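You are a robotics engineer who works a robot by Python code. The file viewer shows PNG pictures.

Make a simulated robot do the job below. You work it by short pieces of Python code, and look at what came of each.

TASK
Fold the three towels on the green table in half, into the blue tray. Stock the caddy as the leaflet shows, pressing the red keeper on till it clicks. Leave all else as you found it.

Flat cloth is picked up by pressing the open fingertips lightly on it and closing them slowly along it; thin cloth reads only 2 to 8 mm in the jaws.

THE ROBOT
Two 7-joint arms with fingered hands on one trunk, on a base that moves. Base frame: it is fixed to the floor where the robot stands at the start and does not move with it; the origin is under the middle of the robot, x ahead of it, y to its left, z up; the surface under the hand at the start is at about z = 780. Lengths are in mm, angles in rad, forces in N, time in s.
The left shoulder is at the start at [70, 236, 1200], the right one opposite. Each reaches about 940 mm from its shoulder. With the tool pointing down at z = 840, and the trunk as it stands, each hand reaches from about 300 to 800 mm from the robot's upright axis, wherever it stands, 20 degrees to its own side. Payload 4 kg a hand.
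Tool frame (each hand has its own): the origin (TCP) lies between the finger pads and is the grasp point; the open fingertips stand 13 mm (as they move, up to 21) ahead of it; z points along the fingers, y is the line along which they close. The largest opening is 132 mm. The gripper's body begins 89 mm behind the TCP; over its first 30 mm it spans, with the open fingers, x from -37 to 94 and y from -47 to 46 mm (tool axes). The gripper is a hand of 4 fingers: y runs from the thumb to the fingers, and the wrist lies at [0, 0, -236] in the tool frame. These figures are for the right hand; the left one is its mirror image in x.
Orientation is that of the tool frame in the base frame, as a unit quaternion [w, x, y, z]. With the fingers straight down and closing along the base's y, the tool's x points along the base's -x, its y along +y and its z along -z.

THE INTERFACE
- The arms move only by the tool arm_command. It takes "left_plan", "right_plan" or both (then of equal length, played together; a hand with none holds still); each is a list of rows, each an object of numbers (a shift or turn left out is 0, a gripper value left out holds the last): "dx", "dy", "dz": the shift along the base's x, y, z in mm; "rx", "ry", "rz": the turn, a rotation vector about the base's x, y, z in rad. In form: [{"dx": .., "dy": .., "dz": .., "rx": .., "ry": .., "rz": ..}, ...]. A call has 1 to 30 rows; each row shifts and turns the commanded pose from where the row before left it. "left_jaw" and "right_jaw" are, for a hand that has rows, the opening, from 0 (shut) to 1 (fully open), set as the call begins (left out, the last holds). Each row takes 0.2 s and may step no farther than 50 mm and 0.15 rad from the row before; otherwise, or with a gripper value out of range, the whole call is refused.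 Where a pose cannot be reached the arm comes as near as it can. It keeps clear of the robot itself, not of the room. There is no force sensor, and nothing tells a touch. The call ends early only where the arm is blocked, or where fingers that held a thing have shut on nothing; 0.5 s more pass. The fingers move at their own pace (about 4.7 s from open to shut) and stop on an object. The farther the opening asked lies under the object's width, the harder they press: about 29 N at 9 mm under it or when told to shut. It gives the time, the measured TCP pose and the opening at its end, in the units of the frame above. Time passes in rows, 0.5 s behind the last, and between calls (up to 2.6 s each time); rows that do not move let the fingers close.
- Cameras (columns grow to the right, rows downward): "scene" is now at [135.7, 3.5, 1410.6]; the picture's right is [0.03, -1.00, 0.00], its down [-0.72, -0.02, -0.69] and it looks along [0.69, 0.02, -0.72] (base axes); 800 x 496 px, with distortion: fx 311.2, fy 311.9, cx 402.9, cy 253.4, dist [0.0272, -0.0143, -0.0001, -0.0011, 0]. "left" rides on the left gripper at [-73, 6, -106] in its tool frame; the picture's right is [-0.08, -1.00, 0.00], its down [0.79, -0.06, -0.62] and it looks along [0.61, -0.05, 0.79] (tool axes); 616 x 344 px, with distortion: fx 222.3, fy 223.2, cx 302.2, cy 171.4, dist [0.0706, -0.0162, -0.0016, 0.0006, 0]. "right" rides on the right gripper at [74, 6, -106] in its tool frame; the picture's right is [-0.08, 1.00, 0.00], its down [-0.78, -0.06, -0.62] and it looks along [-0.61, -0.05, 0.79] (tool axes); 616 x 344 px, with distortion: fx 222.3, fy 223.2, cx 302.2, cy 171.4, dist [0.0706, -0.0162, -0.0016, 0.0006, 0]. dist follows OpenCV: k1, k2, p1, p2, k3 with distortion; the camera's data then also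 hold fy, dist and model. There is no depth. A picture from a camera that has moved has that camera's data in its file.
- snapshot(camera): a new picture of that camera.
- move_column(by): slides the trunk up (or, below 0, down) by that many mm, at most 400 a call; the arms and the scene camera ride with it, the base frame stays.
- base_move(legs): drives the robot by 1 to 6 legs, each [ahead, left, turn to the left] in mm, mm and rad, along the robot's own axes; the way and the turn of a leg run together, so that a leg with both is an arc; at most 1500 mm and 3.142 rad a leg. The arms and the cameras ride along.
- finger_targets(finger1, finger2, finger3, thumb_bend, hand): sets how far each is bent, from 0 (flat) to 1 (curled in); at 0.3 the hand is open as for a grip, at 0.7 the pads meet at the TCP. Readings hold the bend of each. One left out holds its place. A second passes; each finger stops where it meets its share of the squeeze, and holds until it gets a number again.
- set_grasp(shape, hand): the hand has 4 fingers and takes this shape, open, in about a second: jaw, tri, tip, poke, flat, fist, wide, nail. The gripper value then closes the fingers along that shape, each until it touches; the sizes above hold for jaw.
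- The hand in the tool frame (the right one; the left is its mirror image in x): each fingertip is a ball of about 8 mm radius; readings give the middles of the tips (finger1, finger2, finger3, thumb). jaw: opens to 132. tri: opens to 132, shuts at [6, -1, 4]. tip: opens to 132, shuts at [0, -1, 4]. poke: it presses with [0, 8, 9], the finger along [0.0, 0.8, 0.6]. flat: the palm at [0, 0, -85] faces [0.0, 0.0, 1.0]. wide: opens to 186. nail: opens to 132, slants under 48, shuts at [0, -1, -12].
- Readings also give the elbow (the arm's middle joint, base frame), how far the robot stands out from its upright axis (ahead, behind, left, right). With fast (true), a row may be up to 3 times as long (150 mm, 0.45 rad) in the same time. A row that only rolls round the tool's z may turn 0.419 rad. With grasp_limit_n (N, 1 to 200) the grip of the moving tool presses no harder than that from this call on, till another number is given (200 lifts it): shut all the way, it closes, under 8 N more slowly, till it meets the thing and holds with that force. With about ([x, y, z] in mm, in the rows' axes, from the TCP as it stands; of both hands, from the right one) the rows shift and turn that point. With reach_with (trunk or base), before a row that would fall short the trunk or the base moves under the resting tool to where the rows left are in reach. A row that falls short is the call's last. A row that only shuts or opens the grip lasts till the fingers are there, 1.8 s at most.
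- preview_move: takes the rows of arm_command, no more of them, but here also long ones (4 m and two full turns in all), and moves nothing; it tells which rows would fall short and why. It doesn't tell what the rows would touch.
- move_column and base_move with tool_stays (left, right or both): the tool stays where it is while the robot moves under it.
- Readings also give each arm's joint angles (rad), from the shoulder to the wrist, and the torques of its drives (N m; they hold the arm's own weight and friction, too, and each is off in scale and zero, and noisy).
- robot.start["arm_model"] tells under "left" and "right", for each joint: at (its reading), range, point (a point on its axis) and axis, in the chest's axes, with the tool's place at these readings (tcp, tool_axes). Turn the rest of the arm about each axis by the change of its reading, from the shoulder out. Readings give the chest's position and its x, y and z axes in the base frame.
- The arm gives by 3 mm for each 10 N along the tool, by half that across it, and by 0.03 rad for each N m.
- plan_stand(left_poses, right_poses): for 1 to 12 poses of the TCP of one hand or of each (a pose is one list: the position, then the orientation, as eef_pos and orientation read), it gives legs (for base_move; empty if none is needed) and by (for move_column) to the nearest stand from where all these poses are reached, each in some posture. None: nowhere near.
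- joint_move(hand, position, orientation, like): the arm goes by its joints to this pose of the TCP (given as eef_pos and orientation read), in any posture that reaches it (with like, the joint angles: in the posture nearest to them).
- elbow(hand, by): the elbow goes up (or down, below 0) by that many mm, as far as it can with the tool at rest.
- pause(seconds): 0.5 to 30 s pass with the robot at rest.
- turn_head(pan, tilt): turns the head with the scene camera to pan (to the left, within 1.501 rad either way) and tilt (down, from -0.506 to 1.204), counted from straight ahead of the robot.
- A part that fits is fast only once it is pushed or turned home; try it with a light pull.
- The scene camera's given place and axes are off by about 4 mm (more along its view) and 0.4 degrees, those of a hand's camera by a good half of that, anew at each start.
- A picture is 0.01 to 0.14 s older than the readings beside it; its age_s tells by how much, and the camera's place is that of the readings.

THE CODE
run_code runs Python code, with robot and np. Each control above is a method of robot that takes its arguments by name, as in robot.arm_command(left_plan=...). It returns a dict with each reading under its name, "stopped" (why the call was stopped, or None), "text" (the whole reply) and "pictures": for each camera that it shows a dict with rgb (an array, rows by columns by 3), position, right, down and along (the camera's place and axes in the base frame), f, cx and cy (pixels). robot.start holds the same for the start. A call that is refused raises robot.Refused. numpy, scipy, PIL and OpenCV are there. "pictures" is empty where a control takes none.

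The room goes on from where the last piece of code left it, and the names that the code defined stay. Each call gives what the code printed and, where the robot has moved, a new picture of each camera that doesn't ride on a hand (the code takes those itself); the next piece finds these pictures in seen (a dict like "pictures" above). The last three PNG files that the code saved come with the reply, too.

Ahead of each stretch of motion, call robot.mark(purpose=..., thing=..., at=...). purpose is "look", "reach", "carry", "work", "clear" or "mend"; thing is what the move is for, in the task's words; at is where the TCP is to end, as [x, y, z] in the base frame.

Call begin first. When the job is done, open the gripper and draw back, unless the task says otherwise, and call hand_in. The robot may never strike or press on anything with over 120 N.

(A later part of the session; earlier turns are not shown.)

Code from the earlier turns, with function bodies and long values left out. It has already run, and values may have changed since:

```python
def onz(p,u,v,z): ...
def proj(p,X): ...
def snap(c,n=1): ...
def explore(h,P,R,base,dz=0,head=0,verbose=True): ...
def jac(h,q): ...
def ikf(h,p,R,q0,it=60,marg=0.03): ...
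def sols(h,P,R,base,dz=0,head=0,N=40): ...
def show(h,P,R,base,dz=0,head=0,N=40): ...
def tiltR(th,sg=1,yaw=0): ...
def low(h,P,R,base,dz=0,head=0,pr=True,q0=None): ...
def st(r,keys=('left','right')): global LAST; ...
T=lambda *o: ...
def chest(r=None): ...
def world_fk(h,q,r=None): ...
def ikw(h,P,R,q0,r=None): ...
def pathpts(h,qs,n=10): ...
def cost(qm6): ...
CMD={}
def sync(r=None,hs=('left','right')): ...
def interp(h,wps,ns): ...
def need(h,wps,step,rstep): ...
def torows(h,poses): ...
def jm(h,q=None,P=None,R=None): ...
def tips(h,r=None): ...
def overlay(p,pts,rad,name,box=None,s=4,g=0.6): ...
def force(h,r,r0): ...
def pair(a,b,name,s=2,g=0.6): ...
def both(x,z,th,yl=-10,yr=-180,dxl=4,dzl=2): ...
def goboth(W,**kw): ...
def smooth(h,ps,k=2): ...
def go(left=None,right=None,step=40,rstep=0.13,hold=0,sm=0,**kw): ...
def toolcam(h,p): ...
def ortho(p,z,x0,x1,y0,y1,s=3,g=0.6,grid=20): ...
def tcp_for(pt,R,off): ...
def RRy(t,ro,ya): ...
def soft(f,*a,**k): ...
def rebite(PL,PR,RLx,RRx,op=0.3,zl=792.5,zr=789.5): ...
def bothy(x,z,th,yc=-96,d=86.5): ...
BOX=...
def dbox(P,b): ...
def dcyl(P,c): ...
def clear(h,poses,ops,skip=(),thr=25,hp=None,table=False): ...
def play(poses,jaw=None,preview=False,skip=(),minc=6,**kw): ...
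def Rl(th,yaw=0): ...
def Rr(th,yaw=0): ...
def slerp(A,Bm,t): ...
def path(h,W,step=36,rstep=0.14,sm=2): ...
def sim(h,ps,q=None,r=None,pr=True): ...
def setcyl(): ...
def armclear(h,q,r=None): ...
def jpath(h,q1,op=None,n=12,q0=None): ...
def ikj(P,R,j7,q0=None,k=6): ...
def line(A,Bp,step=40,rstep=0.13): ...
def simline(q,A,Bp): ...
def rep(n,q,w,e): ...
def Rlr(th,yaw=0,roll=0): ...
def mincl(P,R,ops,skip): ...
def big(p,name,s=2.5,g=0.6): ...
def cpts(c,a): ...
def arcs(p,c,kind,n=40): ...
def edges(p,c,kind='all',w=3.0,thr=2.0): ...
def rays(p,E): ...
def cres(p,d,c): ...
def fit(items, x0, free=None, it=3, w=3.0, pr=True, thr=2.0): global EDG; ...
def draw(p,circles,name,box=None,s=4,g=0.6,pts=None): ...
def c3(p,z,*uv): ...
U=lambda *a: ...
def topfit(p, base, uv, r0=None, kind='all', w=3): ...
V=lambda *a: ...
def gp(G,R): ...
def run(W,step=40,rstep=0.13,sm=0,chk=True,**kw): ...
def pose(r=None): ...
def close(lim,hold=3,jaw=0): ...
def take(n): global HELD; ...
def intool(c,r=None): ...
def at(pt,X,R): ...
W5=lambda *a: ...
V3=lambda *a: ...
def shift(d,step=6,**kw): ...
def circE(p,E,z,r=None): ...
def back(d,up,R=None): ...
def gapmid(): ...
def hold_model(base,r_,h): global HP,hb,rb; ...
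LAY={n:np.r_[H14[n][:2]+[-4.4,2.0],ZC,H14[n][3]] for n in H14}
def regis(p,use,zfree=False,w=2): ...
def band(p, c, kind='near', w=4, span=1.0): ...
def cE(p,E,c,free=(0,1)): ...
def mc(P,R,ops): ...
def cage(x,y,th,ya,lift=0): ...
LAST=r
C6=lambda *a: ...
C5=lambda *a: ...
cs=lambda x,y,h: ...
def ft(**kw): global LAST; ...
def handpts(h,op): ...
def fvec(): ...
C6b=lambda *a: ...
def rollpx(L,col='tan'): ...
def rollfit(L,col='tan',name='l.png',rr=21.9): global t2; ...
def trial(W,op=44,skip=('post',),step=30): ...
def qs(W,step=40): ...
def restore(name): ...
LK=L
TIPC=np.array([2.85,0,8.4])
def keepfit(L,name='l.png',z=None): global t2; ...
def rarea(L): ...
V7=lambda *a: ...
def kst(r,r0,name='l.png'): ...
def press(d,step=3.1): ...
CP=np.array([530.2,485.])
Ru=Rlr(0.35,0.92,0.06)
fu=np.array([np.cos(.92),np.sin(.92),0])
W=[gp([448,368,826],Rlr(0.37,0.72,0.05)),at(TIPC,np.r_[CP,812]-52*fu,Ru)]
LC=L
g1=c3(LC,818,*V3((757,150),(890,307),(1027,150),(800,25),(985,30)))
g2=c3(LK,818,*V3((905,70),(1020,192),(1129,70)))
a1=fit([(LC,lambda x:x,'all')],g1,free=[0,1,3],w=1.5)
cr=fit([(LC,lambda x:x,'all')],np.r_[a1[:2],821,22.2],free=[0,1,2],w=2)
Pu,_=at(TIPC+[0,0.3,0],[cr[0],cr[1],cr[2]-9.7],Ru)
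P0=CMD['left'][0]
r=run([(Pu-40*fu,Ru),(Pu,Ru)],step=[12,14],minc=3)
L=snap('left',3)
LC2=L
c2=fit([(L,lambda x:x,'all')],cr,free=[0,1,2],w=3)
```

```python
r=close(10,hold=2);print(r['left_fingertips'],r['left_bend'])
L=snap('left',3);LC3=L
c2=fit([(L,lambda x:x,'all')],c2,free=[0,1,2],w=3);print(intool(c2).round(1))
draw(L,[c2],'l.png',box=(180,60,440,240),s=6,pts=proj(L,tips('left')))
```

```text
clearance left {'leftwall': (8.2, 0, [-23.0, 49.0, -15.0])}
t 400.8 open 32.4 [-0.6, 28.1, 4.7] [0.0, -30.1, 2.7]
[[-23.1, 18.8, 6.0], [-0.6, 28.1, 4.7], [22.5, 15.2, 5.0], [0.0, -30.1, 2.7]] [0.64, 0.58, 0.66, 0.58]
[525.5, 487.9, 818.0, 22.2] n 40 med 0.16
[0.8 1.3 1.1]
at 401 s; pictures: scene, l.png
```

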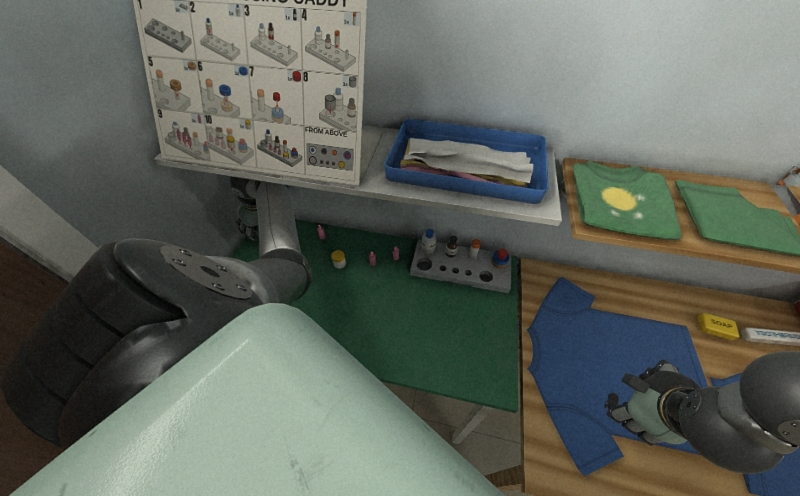

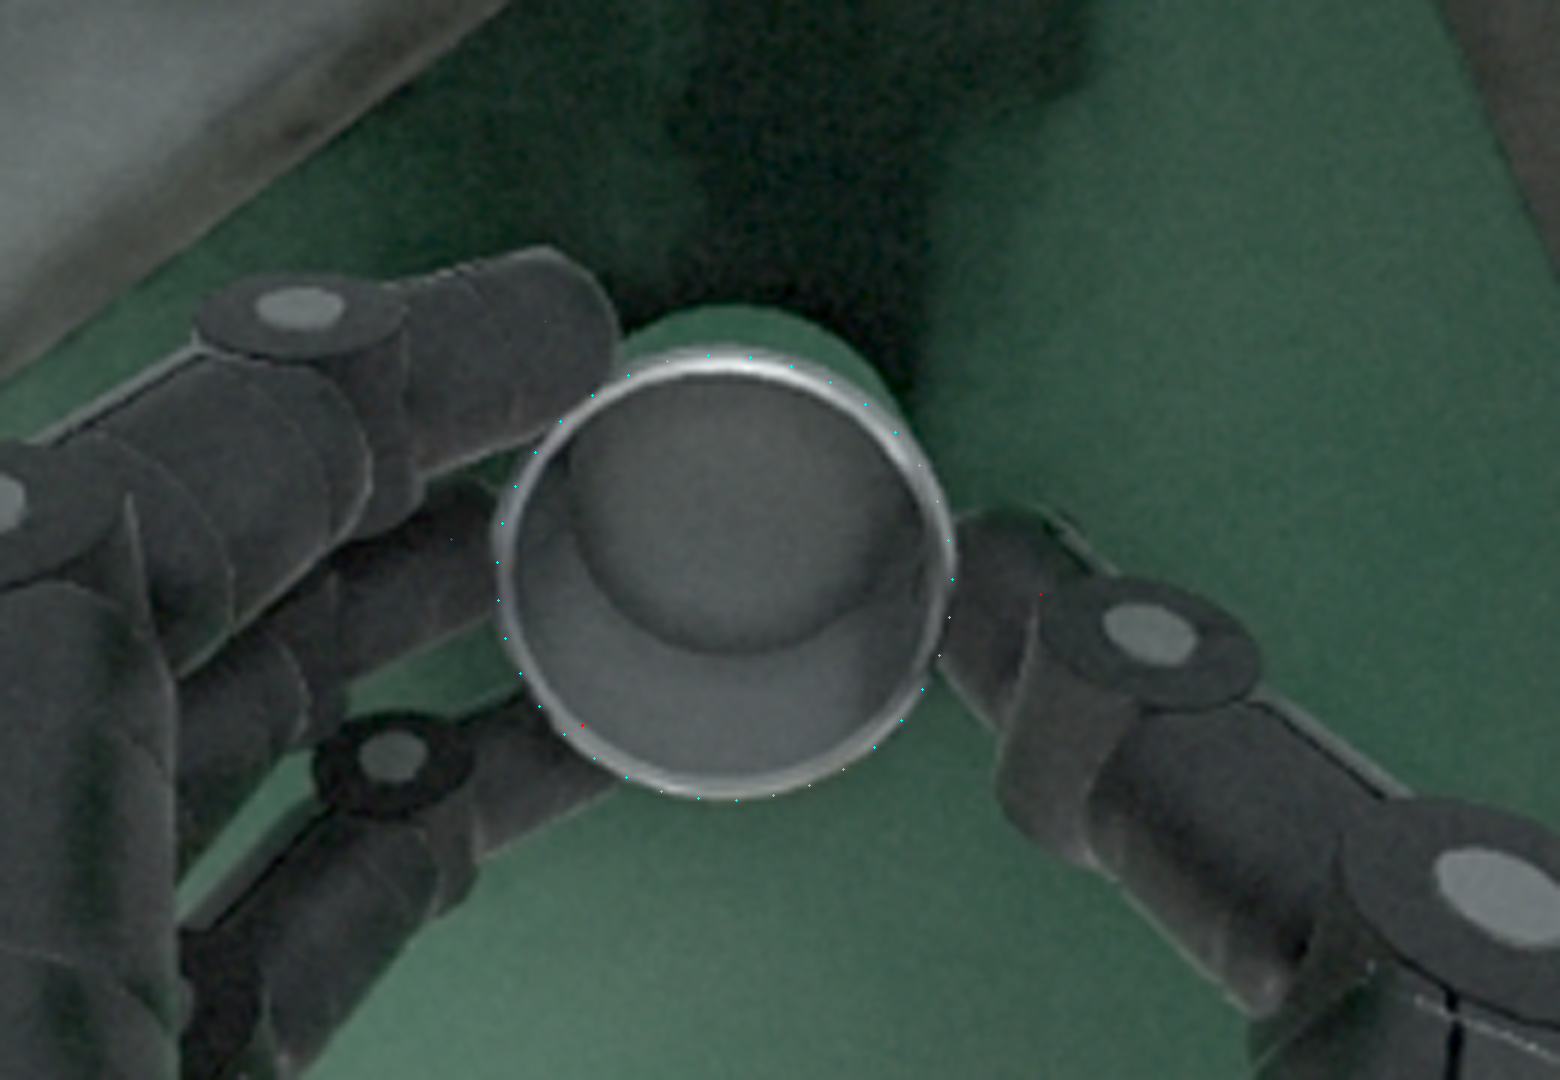

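```python
cf=fit([(L,lambda x:x,[(52-38,52+38)])],[c2[0]+0.5,c2[1]+0.8,781,22],free=[0,1],w=3)
ct_=fit([(L,lambda x:x,'all')],np.r_[c2[:2],820,22],free=[0,1],w=2)
ftl=intool(cf);rimt=intool(ct_);print(ftl,rimt,cf[:2]-ct_[:2])
hold_model(cf,22,39)
robot.mark(purpose='carry',thing='metal cup',at=[511,-34,830])
P0=CMD['left'][0];Rv=Rlr(0.43,-0.02,0.06)
W=[(P0+[-1,-2,7],Ru),(P0-45*fu+[0,0,10],Ru),at(ftl,[452,368,792],Rlr(0.36,0.7,0.06)),at(ftl,[412,200,796],Rlr(0.37,0.25,0.06)),at(ftl,[420,40,800],Rlr(0.39,-0.05,0.06)),at(ftl,[440,-28,815],Rlr(0.43,-0.05,0.06)),at(ftl,[511,-34,812],Rv)]
print(trial(W,op=40,skip=()));qs(W,45)
```

```text
[526.7, 490.4, 781.0, 22.0] n 8 med 0.07
[526.0, 488.3, 820.0, 22.0] n 40 med 0.26
[10.8 -0.4 36.8] [-0.5  1.2 -0.6] [0.7 2.1]
({'shelf': 10}, {'leftwall': 13.7, 'jar': 15.8, 'caddy': 3.4, 'shelf': 14.0, 'saline': 17.9}, np.float64(0.21), [0.17, 0.19, -0.23, 1.7, 1.12, -1.47, 1.12])
[526. 486. 827.] [0.44, 0.48, 0.96, 0.99, 0.82, -1.18, 1.08] 0.0 [ 232.  190. 1071.] {'shelf': 16, 'leaflet': 37}
[499. 452. 830.] [0.34, 0.39, 0.9, 1.19, 0.97, -1.28, 1.02] 0.0 [ 201.  173. 1043.] {'shelf': 22, 'leaflet': 42}
[483. 423. 830.] [0.26, 0.32, 0.86, 1.35, 1.02, -1.34, 0.95] 0.0 [ 172.  161. 1024.] {'shelf': 22, 'leaflet': 42}
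[467. 394. 830.] [0.18, 0.26, 0.81, 1.48, 1.06, -1.39, 0.91] 0.0 [ 143.  153. 1010.] {'shelf': 23, 'leaflet': 43}
[451. 365. 830.] [0.1, 0.2, 0.75, 1.6, 1.1, -1.43, 0.87] 0.0 [114. 147. 999.] {'shelf': 24, 'leaflet': 45}
[441. 323. 831.] [0.03, 0.15, 0.67, 1.72, 1.12, -1.47, 0.83] 0.0 [ 86. 141. 992.] {'shelf': 28}
[430. 281. 832.] [-0.04, 0.11, 0.58, 1.82, 1.13, -1.49, 0.81] 0.0 [ 59. 137. 987.] {'shelf': 35}
[420. 239. 833.] [-0.1, 0.09, 0.48, 1.91, 1.14, -1.5, 0.8] 0.0 [ 36. 136. 985.] {'shelf': 44}
[409. 197. 834.] [-0.16, 0.07, 0.37, 1.98, 1.15, -1.5, 0.79] 0.0 [ 16. 137. 985.] {}
[411. 158. 835.] [-0.18, 0.11, 0.24, 2.0, 1.17, -1.5, 0.84] 0.0 [ 15. 147. 987.] {}
[413. 118. 836.] [-0.18, 0.16, 0.11, 2.01, 1.18, -1.5, 0.89] 0.0 [ 20. 158. 989.] {}
[414.  78. 837.] [-0.16, 0.2, -0.02, 2.01, 1.2, -1.51, 0.94] 0.0 [ 31. 166. 990.] {}
[416.  38. 838.] [-0.13, 0.24, -0.14, 2.0, 1.2, -1.51, 0.99] 0.0 [ 46. 169. 992.] {}
[425.   4. 845.] [-0.05, 0.35, -0.32, 1.97, 1.25, -1.54, 1.13] 0.1 [  84.  183. 1000.] {}
[434. -30. 853.] [0.06, 0.42, -0.49, 1.93, 1.27, -1.58, 1.27] 0.1 [ 121.  184. 1010.] {'shelf': 42}
[470. -33. 851.] [0.11, 0.3, -0.36, 1.82, 1.22, -1.53, 1.16] 0.1 [ 122.  143. 1001.] {'shelf': 18}
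[505. -36. 850.] [0.18, 0.19, -0.23, 1.7, 1.14, -1.47, 1.1] 0.1 [ 129.  103. 1000.] {'shelf': 10}
at 401 s; pictures: none, as the robot has not moved
```

```python
r=run(W,step=[7,20,32,40,40,30,20],sm=1,minc=1)
print(r['left_fingertips'])
L=snap('left',4);LC4=L
P,R=pose();cfp=np.r_[P+R@ftl,22];crp=np.r_[P+R@rimt,22];print(cfp,crp)
draw(L,[cfp,crp,LAY['cup']],'l.png',box=(220,70,400,220),s=8);big(L,'l2.png',3)
```

```text
arm {'shelf': 10} mg 0.22 [0.17, 0.2, -0.23, 1.7, 1.11, -1.47, 1.13]
  clearance left {'leftwall': (13.8, 0, [-80.0, 6.0, -112.0]), 'caddy': (3.4, 74, [28.0, 5.0, 29.0]), 'shelf': (14.0, 74, [0.0, 0.0, -236.0])}
t 406.4 [504.6, -37.4, 849.0] err [-0.8 -1.7 -0.9] [-0.003, -0.001, -0.005] open 32.0 q [0.15, 0.21, -0.22, 1.73, 1.02, -1.48, 1.21] chest 1331.4
[[-23.1, 18.8, 6.0], [-0.2, 26.8, 5.1], [23.5, 13.7, 5.1], [0.6, -29.7, 2.7]]
[510.2 -35.8 811.1  22. ] [504.8 -36.2 849.8  22. ]
at 406 s; pictures: scene, l.png, l2.png
```

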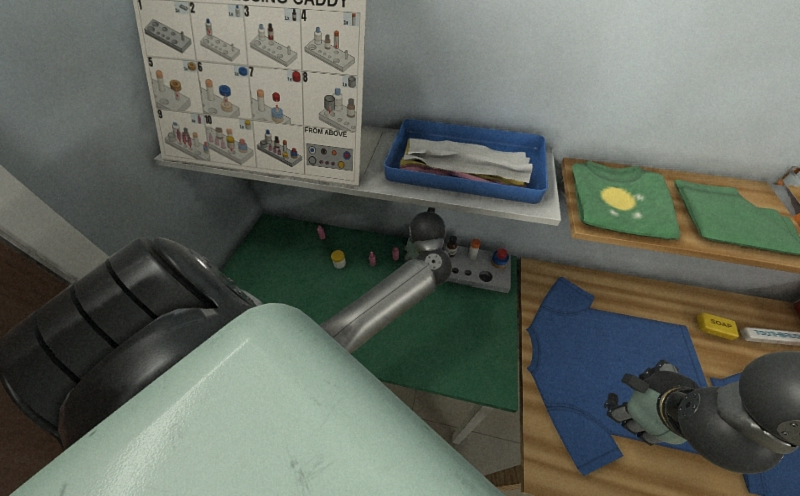

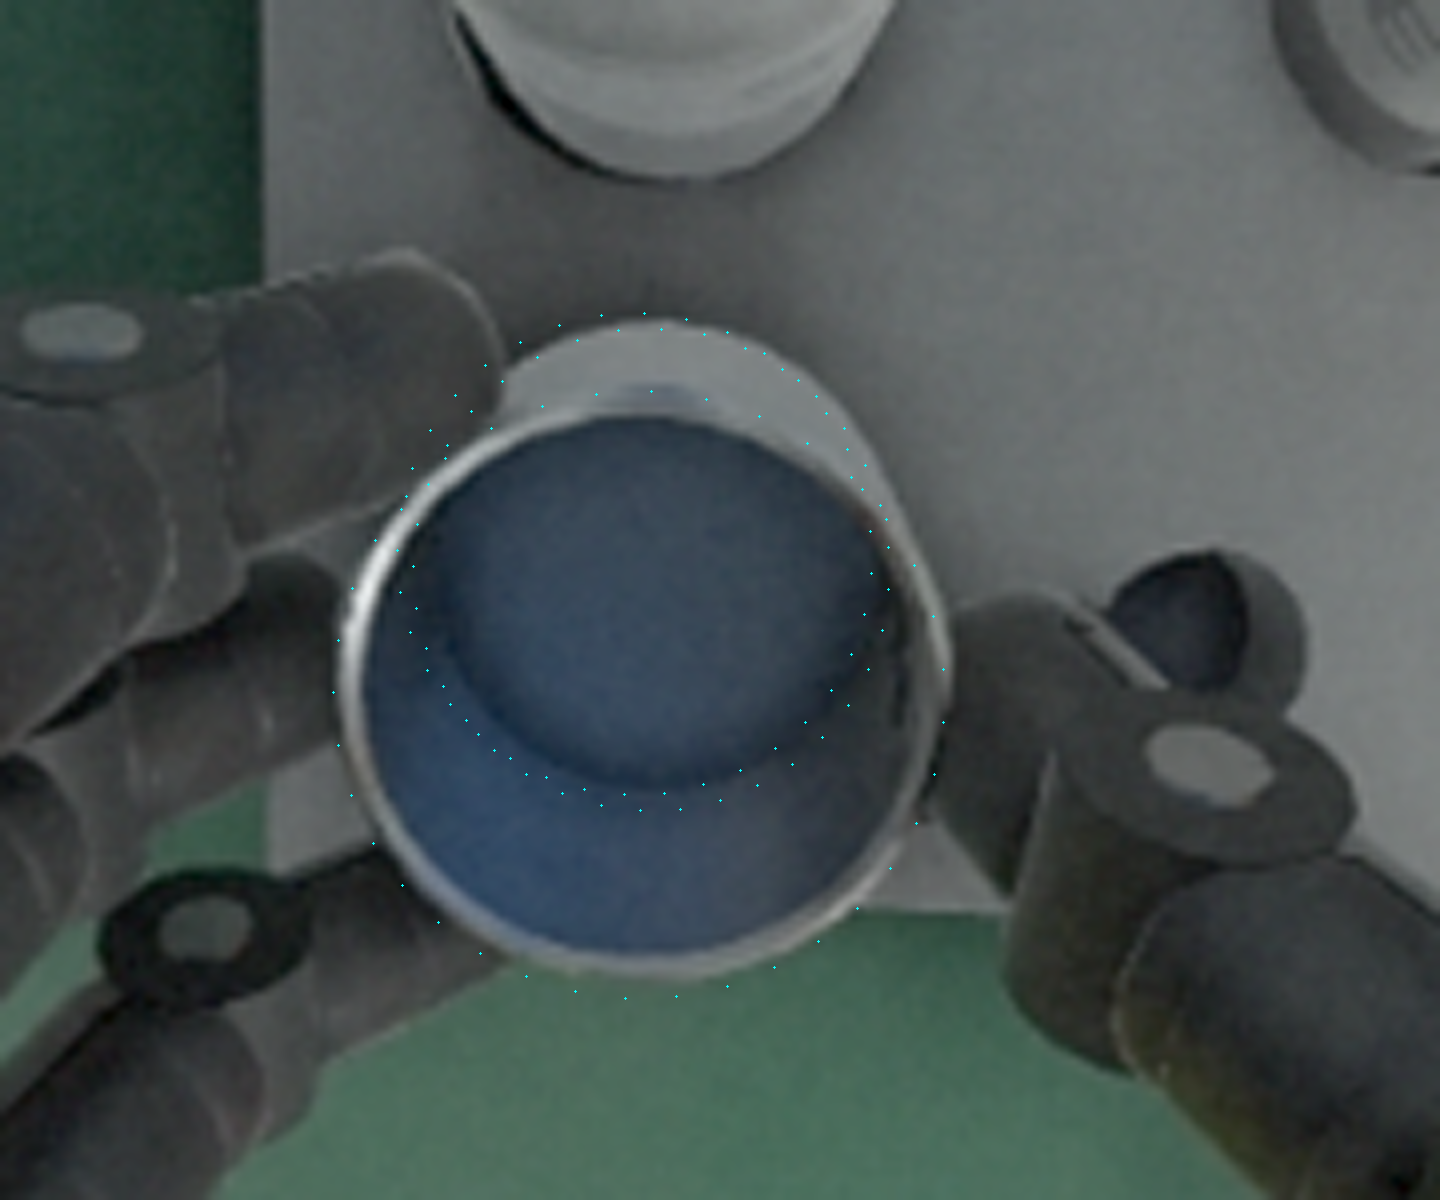

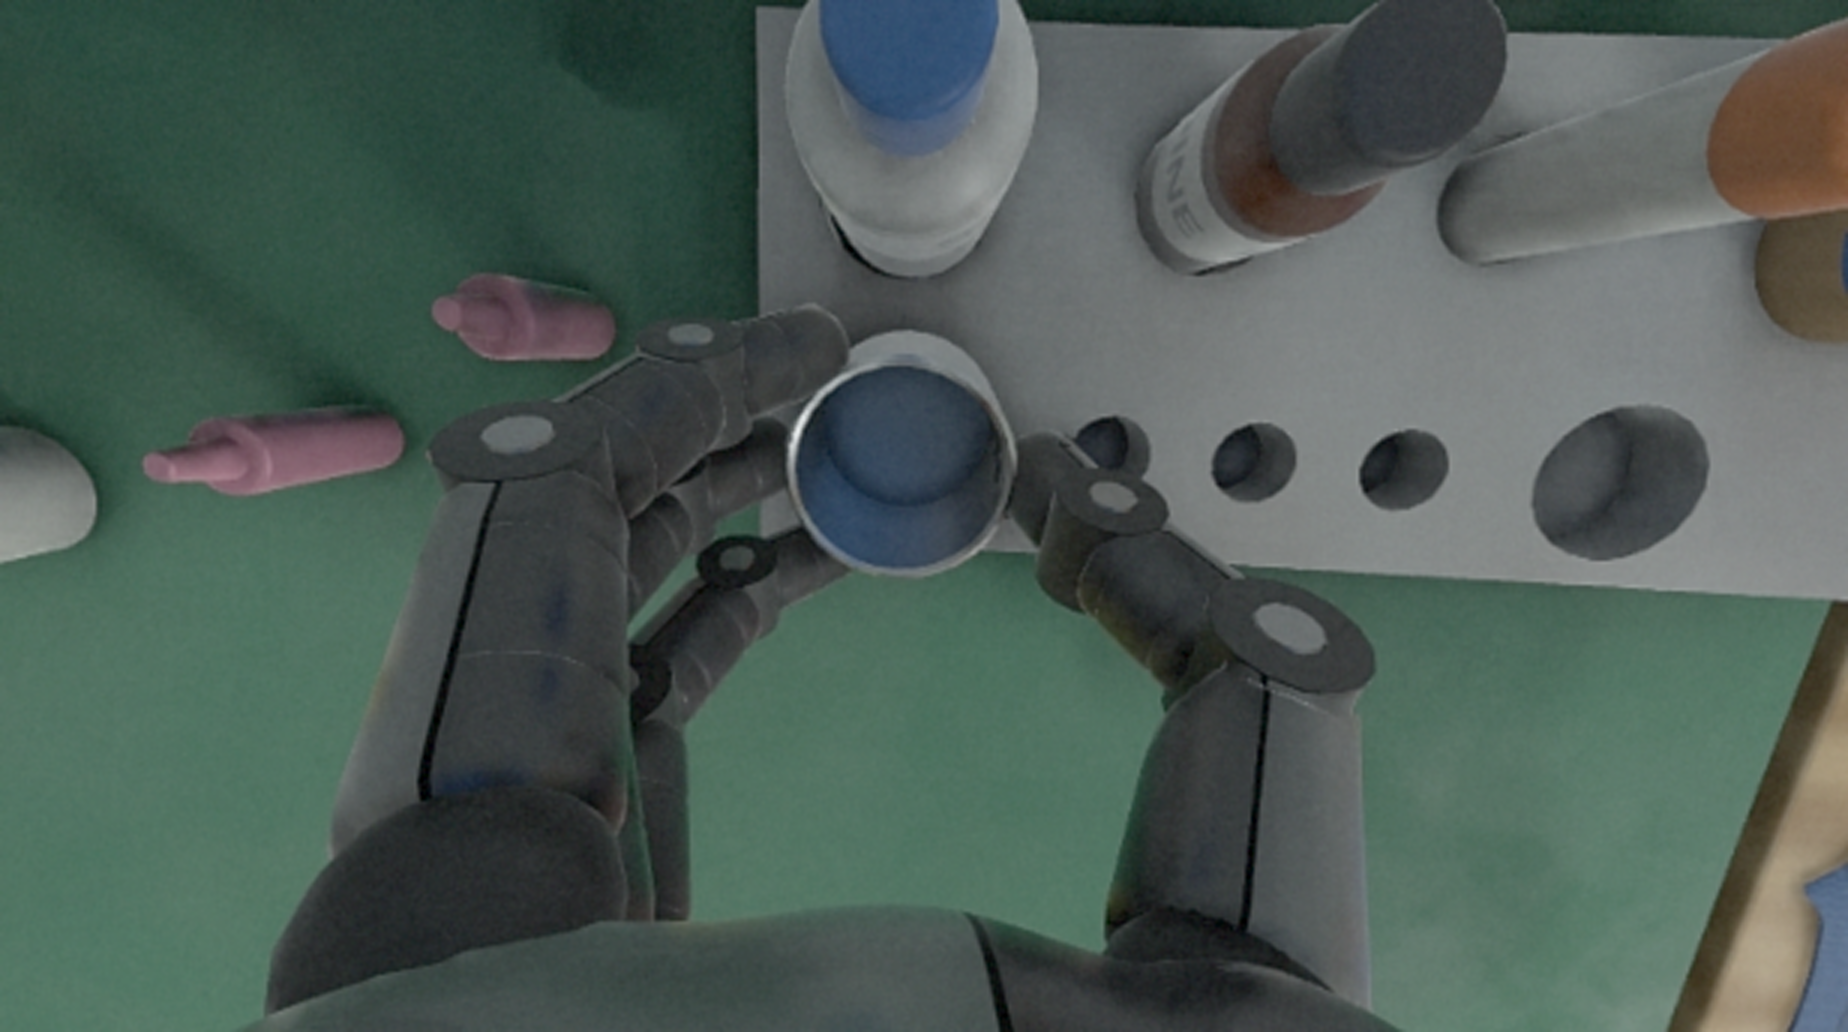

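```python
reg=regis(L,{'v2':'all','v3':'all','jar':'all'},w=3);print(reg['cup'])
reg2=regis(L,{'v2':'all','v3':'all','jar':'all'},zfree=True,w=3);print(reg2['cup'])
sh=fit([(L,lambda x:x,[(120,185)])],reg['saline'],free=[0,1],w=2);print(sh-LAY['saline'])
# reference: cup upright on the table
ri=fit([(LC2,lambda x:x,'all')],[525.6,488.7,820,20],free=[0,1,3],w=1.5)
fl=fit([(LC2,lambda x:x,[(52+100,52+260)])],[525.6,488.7,783,20],free=[0,1,2],w=3)
fo=fit([(LC2,lambda x:x,[(52-38,52+38)])],[525.6,488.7,781,22],free=[0,1],w=3)
ri2=fit([(L,lambda x:x,'all')],np.r_[crp[0]+1.2,crp[1],848,ri[3]],free=[0,1,2],w=2)
fl2=fit([(L,lambda x:x,[(100,260)])],[510.5,-35.8,812,20],free=[0,1,2],w=3)
fo2=fit([(L,lambda x:x,[(-50,30)])],[510.5,-35.8,ri2[2]-39,22],free=[0,1],w=3)
draw(L,[ri2,fl2,fo2,reg['v1']],'l.png',box=(220,70,400,220),s=8)
```

```text
[-3.4, 1.6, 0.0] n 120 med 0.22
[507.6 -32.4 805.   22.7]
[-3.5, 0.6, -1.4] n 120 med 0.15
[507.5 -33.4 803.6  22.7]
[566.1, -36.4, 805.0, 20.8] n 7 med 0.15
[-3.4 -2.1  0.   0. ]
[525.4, 489.0, 820.0, 20.1] n 40 med 0.04
[525.1, 489.1, 782.3, 20.0] n 17 med 0.09
[525.9, 490.0, 781.0, 22.0] n 8 med 0.06
[505.4, -36.3, 848.3, 20.1] n 40 med 0.21
[507.2, -35.2, 799.0, 20.0] n 17 med 0.27
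[510.9, -36.4, 809.3, 22.0] n 8 med 0.07
at 406 s; pictures: l.png
```

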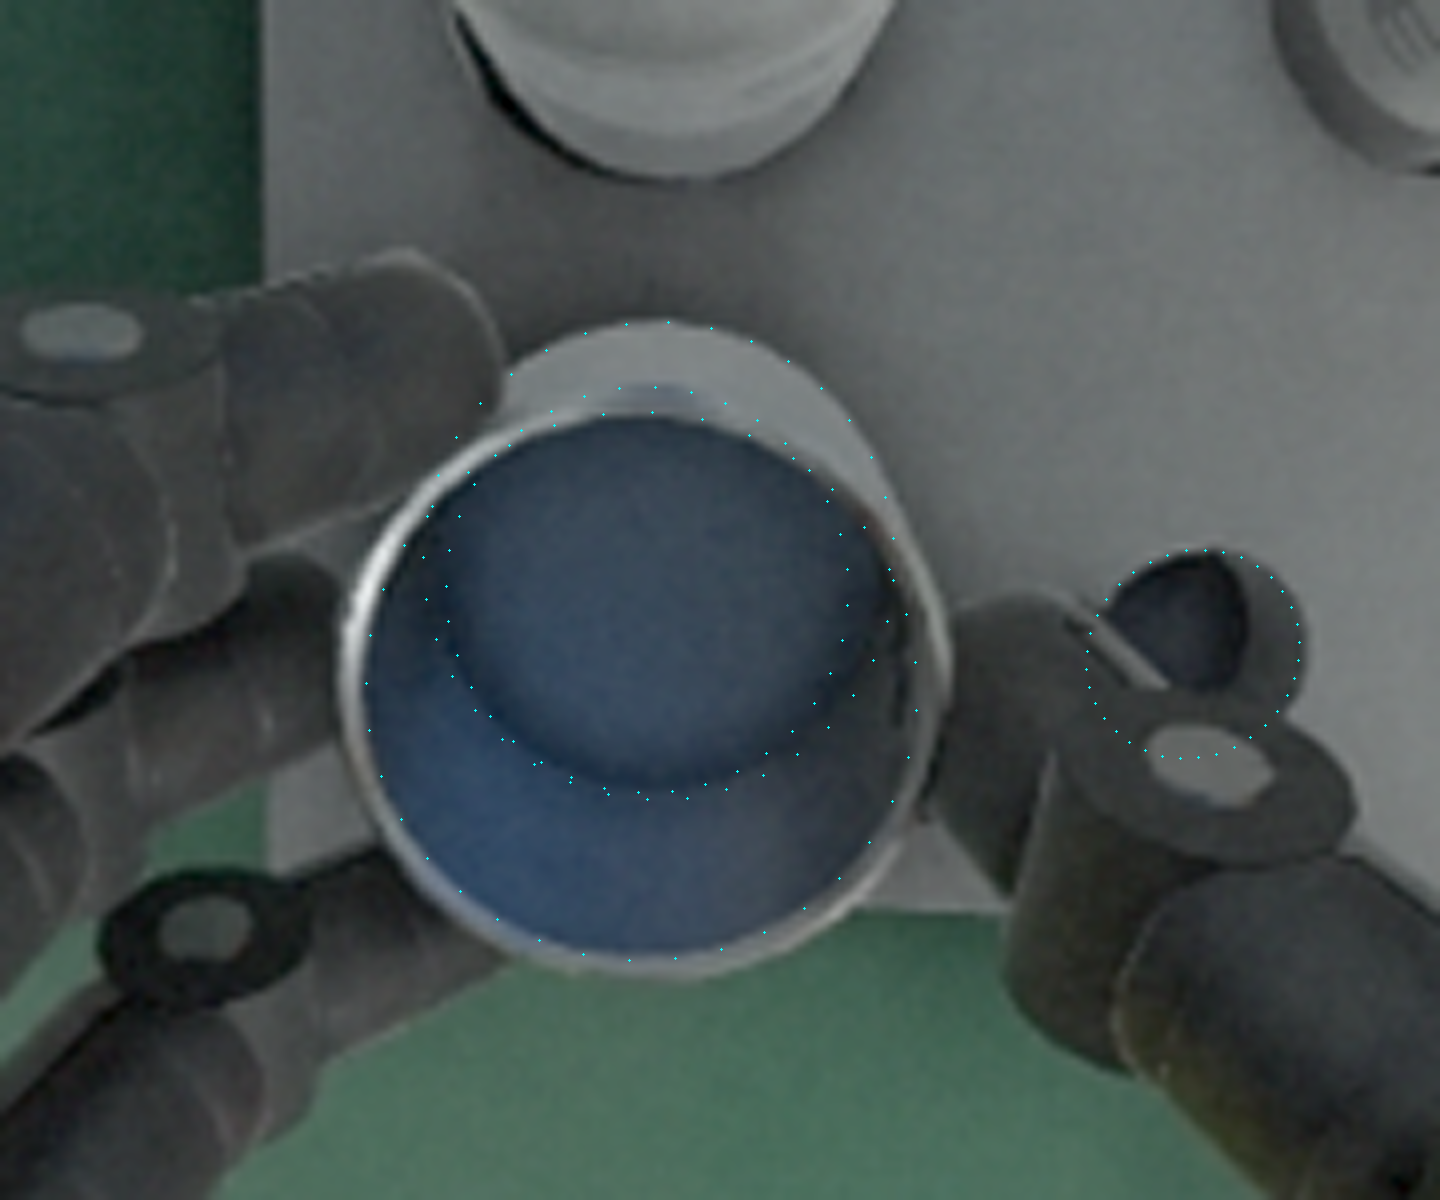

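```python
ftl=intool(fo2-[0.2,0,0,0]);rimt=intool(ri2);HC=np.array([507.6,-33.2])
e=np.array(LAST['left_eef_pos'])-CMD['left'][0];print(e)
Rv=Rlr(0.415,-0.02,0.06)
r=run([at(ftl,[HC[0]+0.3,HC[1]+0.6,809.5],Rv)],step=3,minc=-5,skip=('caddy',))
L=snap('left',4);LC5=L
P,R=pose();cfp=np.r_[P+R@ftl,22]
reg=regis(L,{'v2':'all','v3':'all','jar':'all'},zfree=True,w=3);print(reg['cup'])
fo2=fit([(L,lambda x:x,[(-50,30)])],cfp,free=[0,1],w=2);ri2=fit([(L,lambda x:x,'all')],np.r_[P+R@rimt,ri[3]],free=[0,1,2],w=2)
draw(L,[reg['cup'],reg['v1']],'l.png',box=(240,80,400,200),s=10)
```

```text
[-0.8 -1.7 -0.9]
  arm {'shelf': 9} mg 0.44 [0.16, 0.22, -0.23, 1.72, 1.03, -1.5, 1.22]
  clearance left {'shelf': (13.1, 5, [0.0, 0.0, -236.0])}
t 407.2 [503.0, -35.1, 848.4] err [ 0.5 -1.3 -0.9] [0.003, -0.004, 0.002] open 32.0 q [0.15, 0.23, -0.25, 1.73, 1.04, -1.51, 1.23] chest 1331.4
[-3.8, 0.6, -1.2] n 120 med 0.12
[507.2 -33.4 803.8  22.7]
[508.8, -33.6, 808.6, 22.0] n 8 med 0.06
[503.7, -33.8, 848.3, 20.1] n 40 med 0.24
at 407 s; pictures: scene, l.png
```

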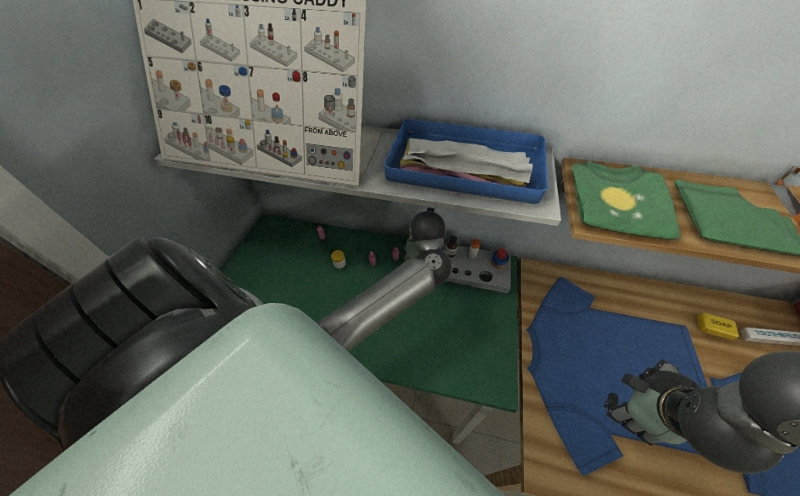

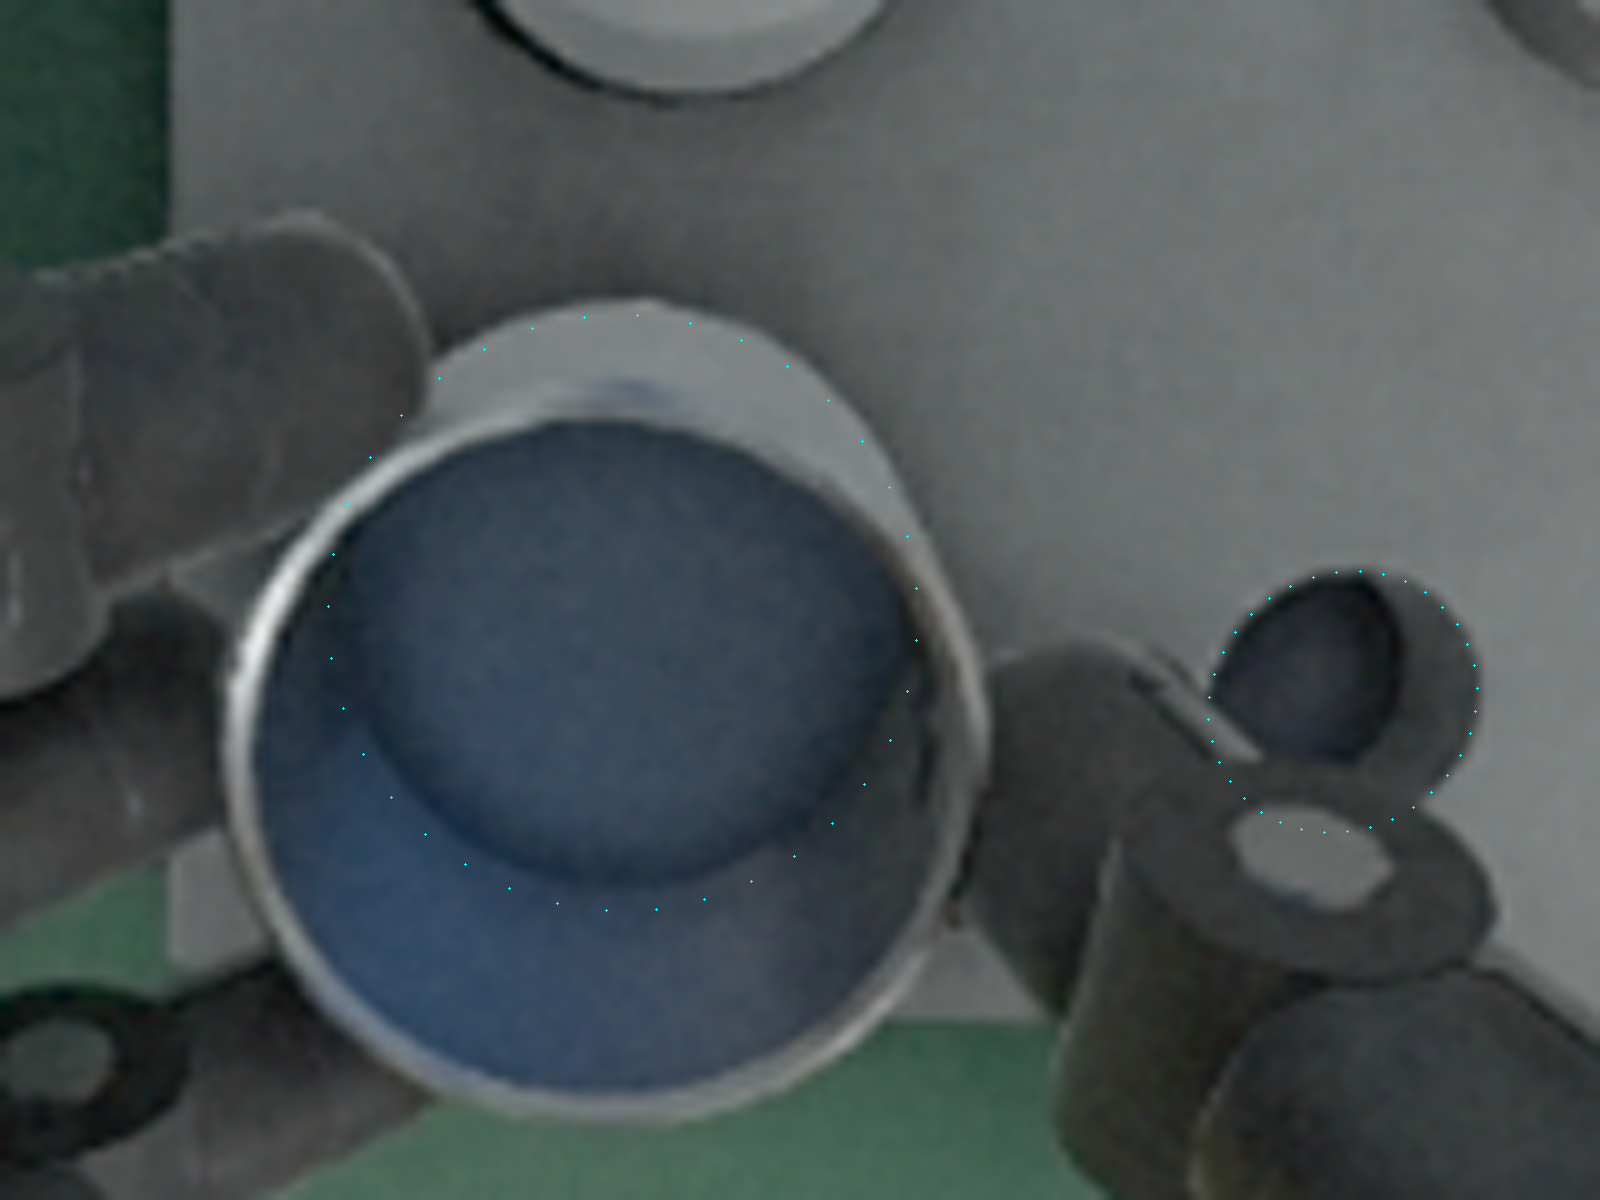

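```python
r0=LAST;TC=np.array([HC[0]+0.3-1.6,HC[1]+0.7])
r=run([at(ftl,[*TC,808.5],Rlr(0.408,-0.02,0.06)),at(ftl,[*TC,805.5],Rlr(0.38,-0.02,0.06))],step=3.1,minc=-5,skip=('caddy',))
def cuplook():
    global L,reg,fo2,ri2
    L=snap('left',4);P,R=pose();cfp=np.r_[P+R@ftl,22]
    reg=regis(L,{'v2':'all','v3':'all','jar':'all'},zfree=True,w=3);print('hole',reg['cup'].round(1),'F',force('left',LAST,r0).round(1))
    fo2=fit([(L,lambda x:x,[(-50,30)])],cfp,free=[0,1],w=2);ri2=fit([(L,lambda x:x,'all')],np.r_[P+R@rimt,ri[3]],free=[0,1,2],w=2);print('rim in tool',intool(ri2).round(1),rimt.round(1))
    draw(L,[reg['cup'],reg['v1']],'l.png',box=(240,80,400,200),s=10)
cuplook()
```

```text
arm {'shelf': 9} mg 0.44 [0.17, 0.22, -0.23, 1.69, 1.02, -1.54, 1.22]
  clearance left {'shelf': (13.2, 0, [0.0, 0.0, -236.0])}
t 407.9 [502.5, -35.2, 844.4] err [ 0.2 -1.5 -1.1] [0.005, -0.0, -0.0] open 32.0 q [0.17, 0.24, -0.25, 1.7, 1.04, -1.54, 1.23] chest 1331.4
[-3.8, 0.5, -1.7] n 115 med 0.10
hole [507.2 -33.5 803.3  22.7] F [-0.3 -0.9 -0.7]
[506.9, -33.9, 804.4, 22.0] n 8 med 0.02
[503.3, -34.3, 844.5, 20.1] n 40 med 0.14
rim in tool [-0.7  0.9  0.3] [-0.3  1.   1. ]
at 408 s; pictures: scene, l.png
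```

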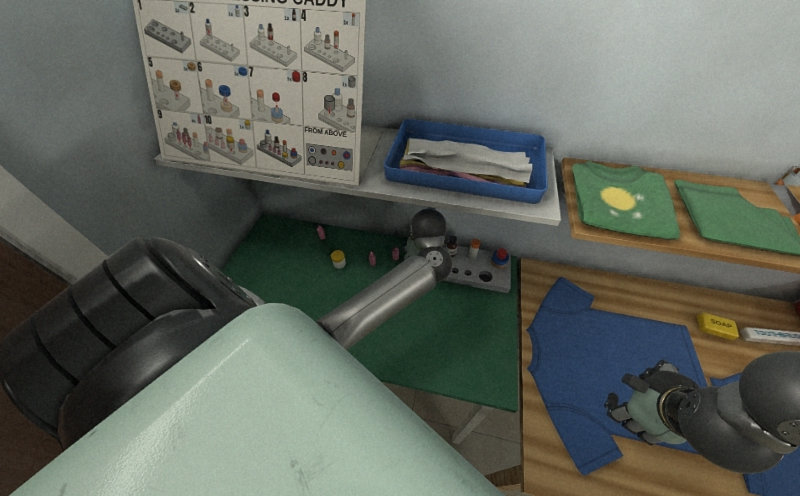

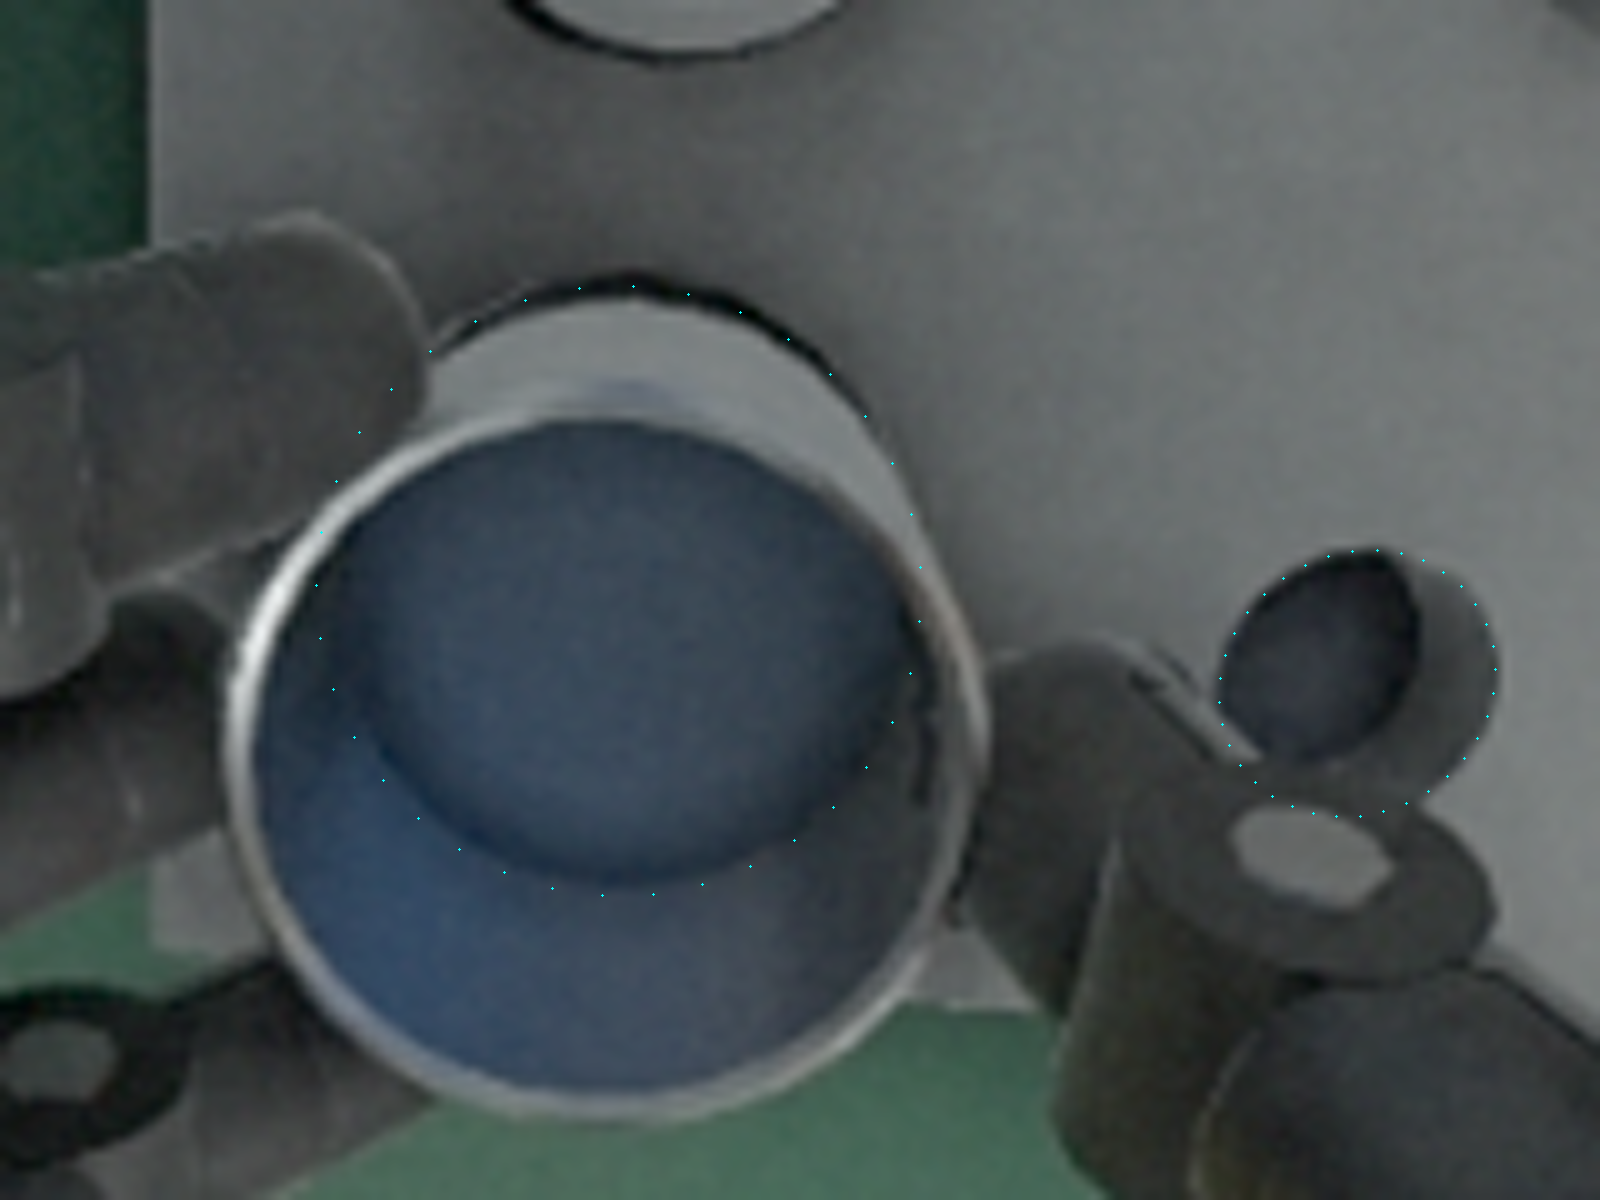

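```python
TC=TC+[0.9,0]
r=run([at(ftl,[*TC,805],Rlr(0.375,-0.02,0.06)),at(ftl,[*TC,799],Rlr(0.325,-0.02,0.06))],step=3.1,minc=-5,skip=('caddy',))
cuplook()
```

```text
arm {'shelf': 10} mg 0.43 [0.21, 0.21, -0.21, 1.64, 1.01, -1.58, 1.21]
  clearance left {'shelf': (13.8, 2, [0.0, 0.0, -236.0])}
t 408.9 [505.6, -35.0, 838.2] err [ 0.2 -1.2 -1. ] [0.002, 0.002, -0.0] open 32.0 q [0.21, 0.22, -0.22, 1.64, 1.01, -1.58, 1.22] chest 1331.4
[-4.0, 0.7, -1.6] n 120 med 0.13
hole [507.  -33.3 803.4  22.7] F [-4.5  1.6  2.3]
[507.7, -33.4, 798.0, 22.0] n 8 med 0.06
[506.4, -33.9, 838.8, 20.1] n 40 med 0.07
rim in tool [-0.9  1.2 -0.2] [-0.3  1.   1. ]
at 409 s; pictures: scene, l.png
```

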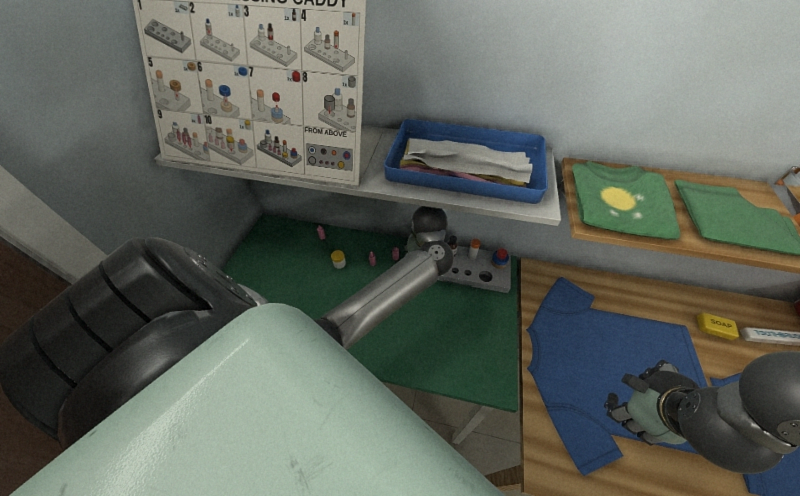

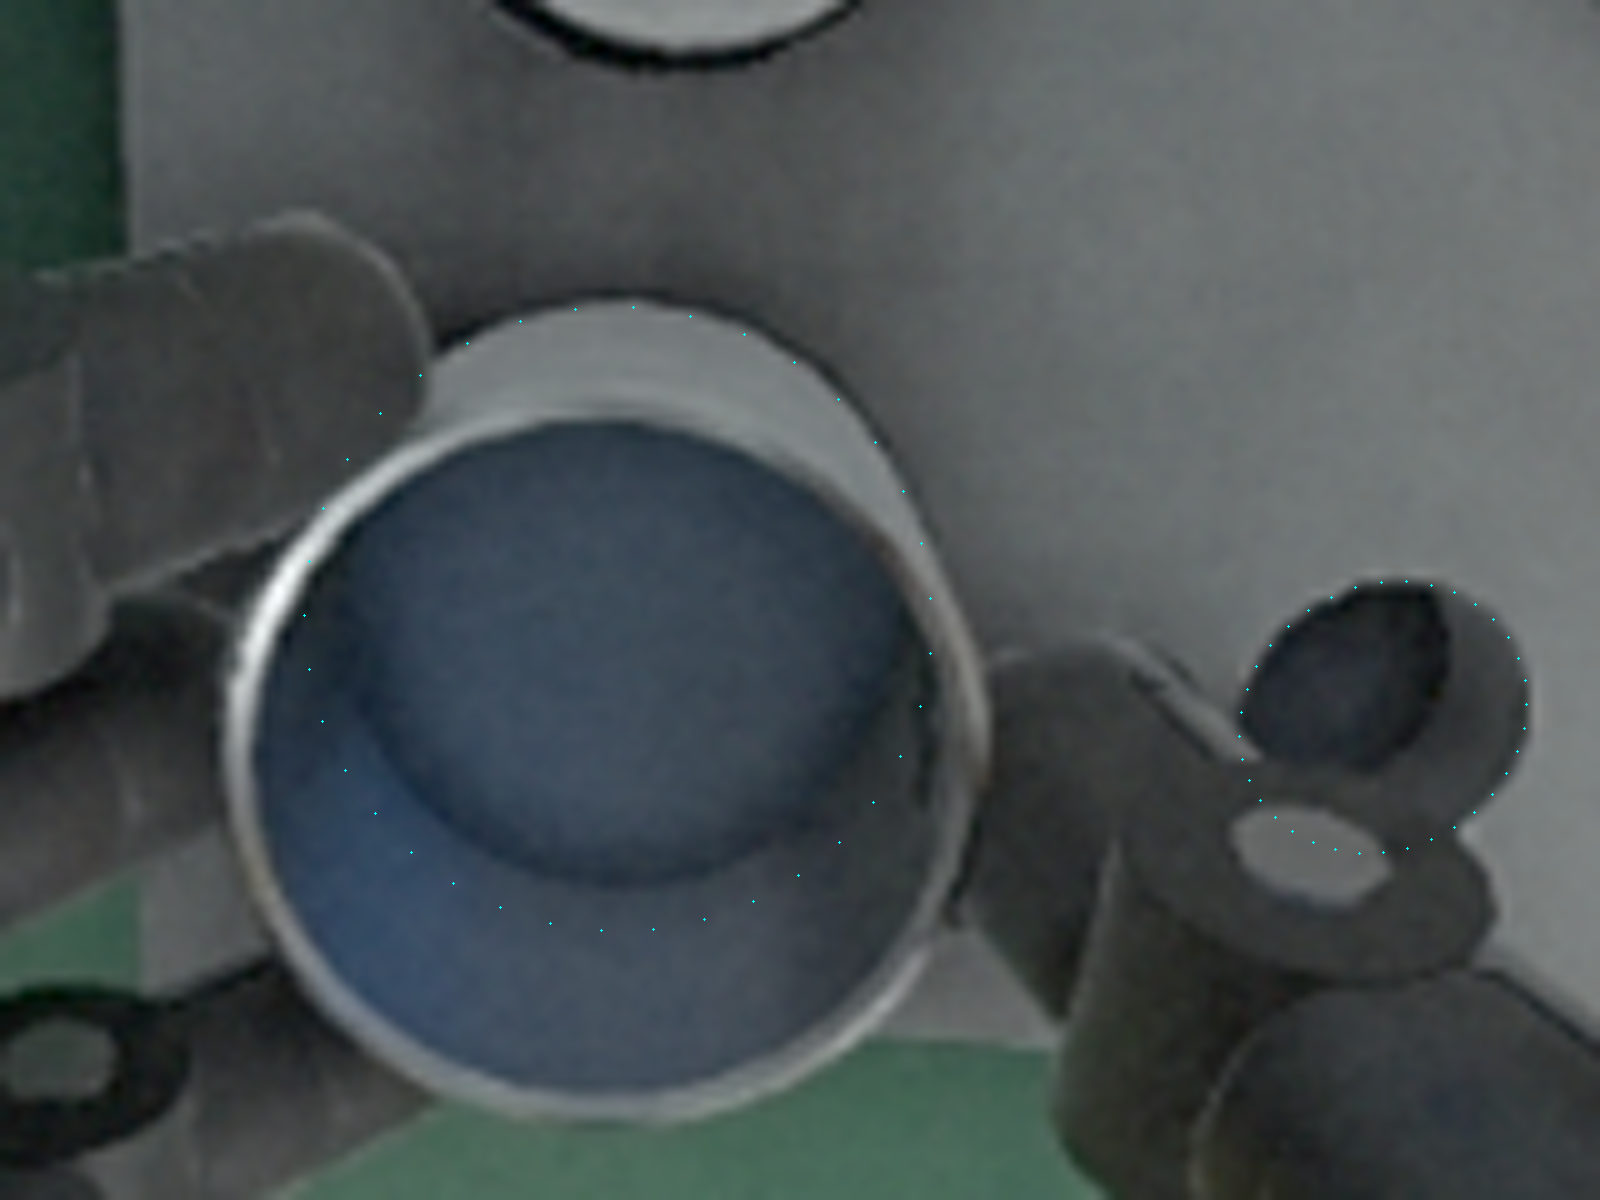

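```python
r0=LAST
r=run([at(ftl,[*TC,794],Rlr(0.30,-0.02,0.06)),at(ftl,[*TC,788.5],Rlr(0.295,-0.02,0.06))],step=3.1,minc=-5,skip=('caddy',))
cuplook()
```

```text
arm {'shelf': 13} mg 0.42 [0.22, 0.18, -0.18, 1.59, 0.99, -1.57, 1.19]
t 410.5 [507.1, -34.9, 828.6] err [ 0.5 -1.1 -0.1] [-0.002, -0.006, -0.004] open 32.4 q [0.22, 0.18, -0.18, 1.6, 0.99, -1.57, 1.19] chest 1331.5
[-3.6, -0.3, -2.2] n 78 med 0.32
hole [507.4 -34.3 802.8  22.7] F [ 2.9 -1.   0.6]
[507.2, -33.7, 788.4, 22.0] n 8 med 0.24
[508.1, -34.2, 830.1, 20.1] n 39 med 0.11
rim in tool [-1.3  0.8 -1.1] [-0.3  1.   1. ]
at 411 s; pictures: scene, l.png
```

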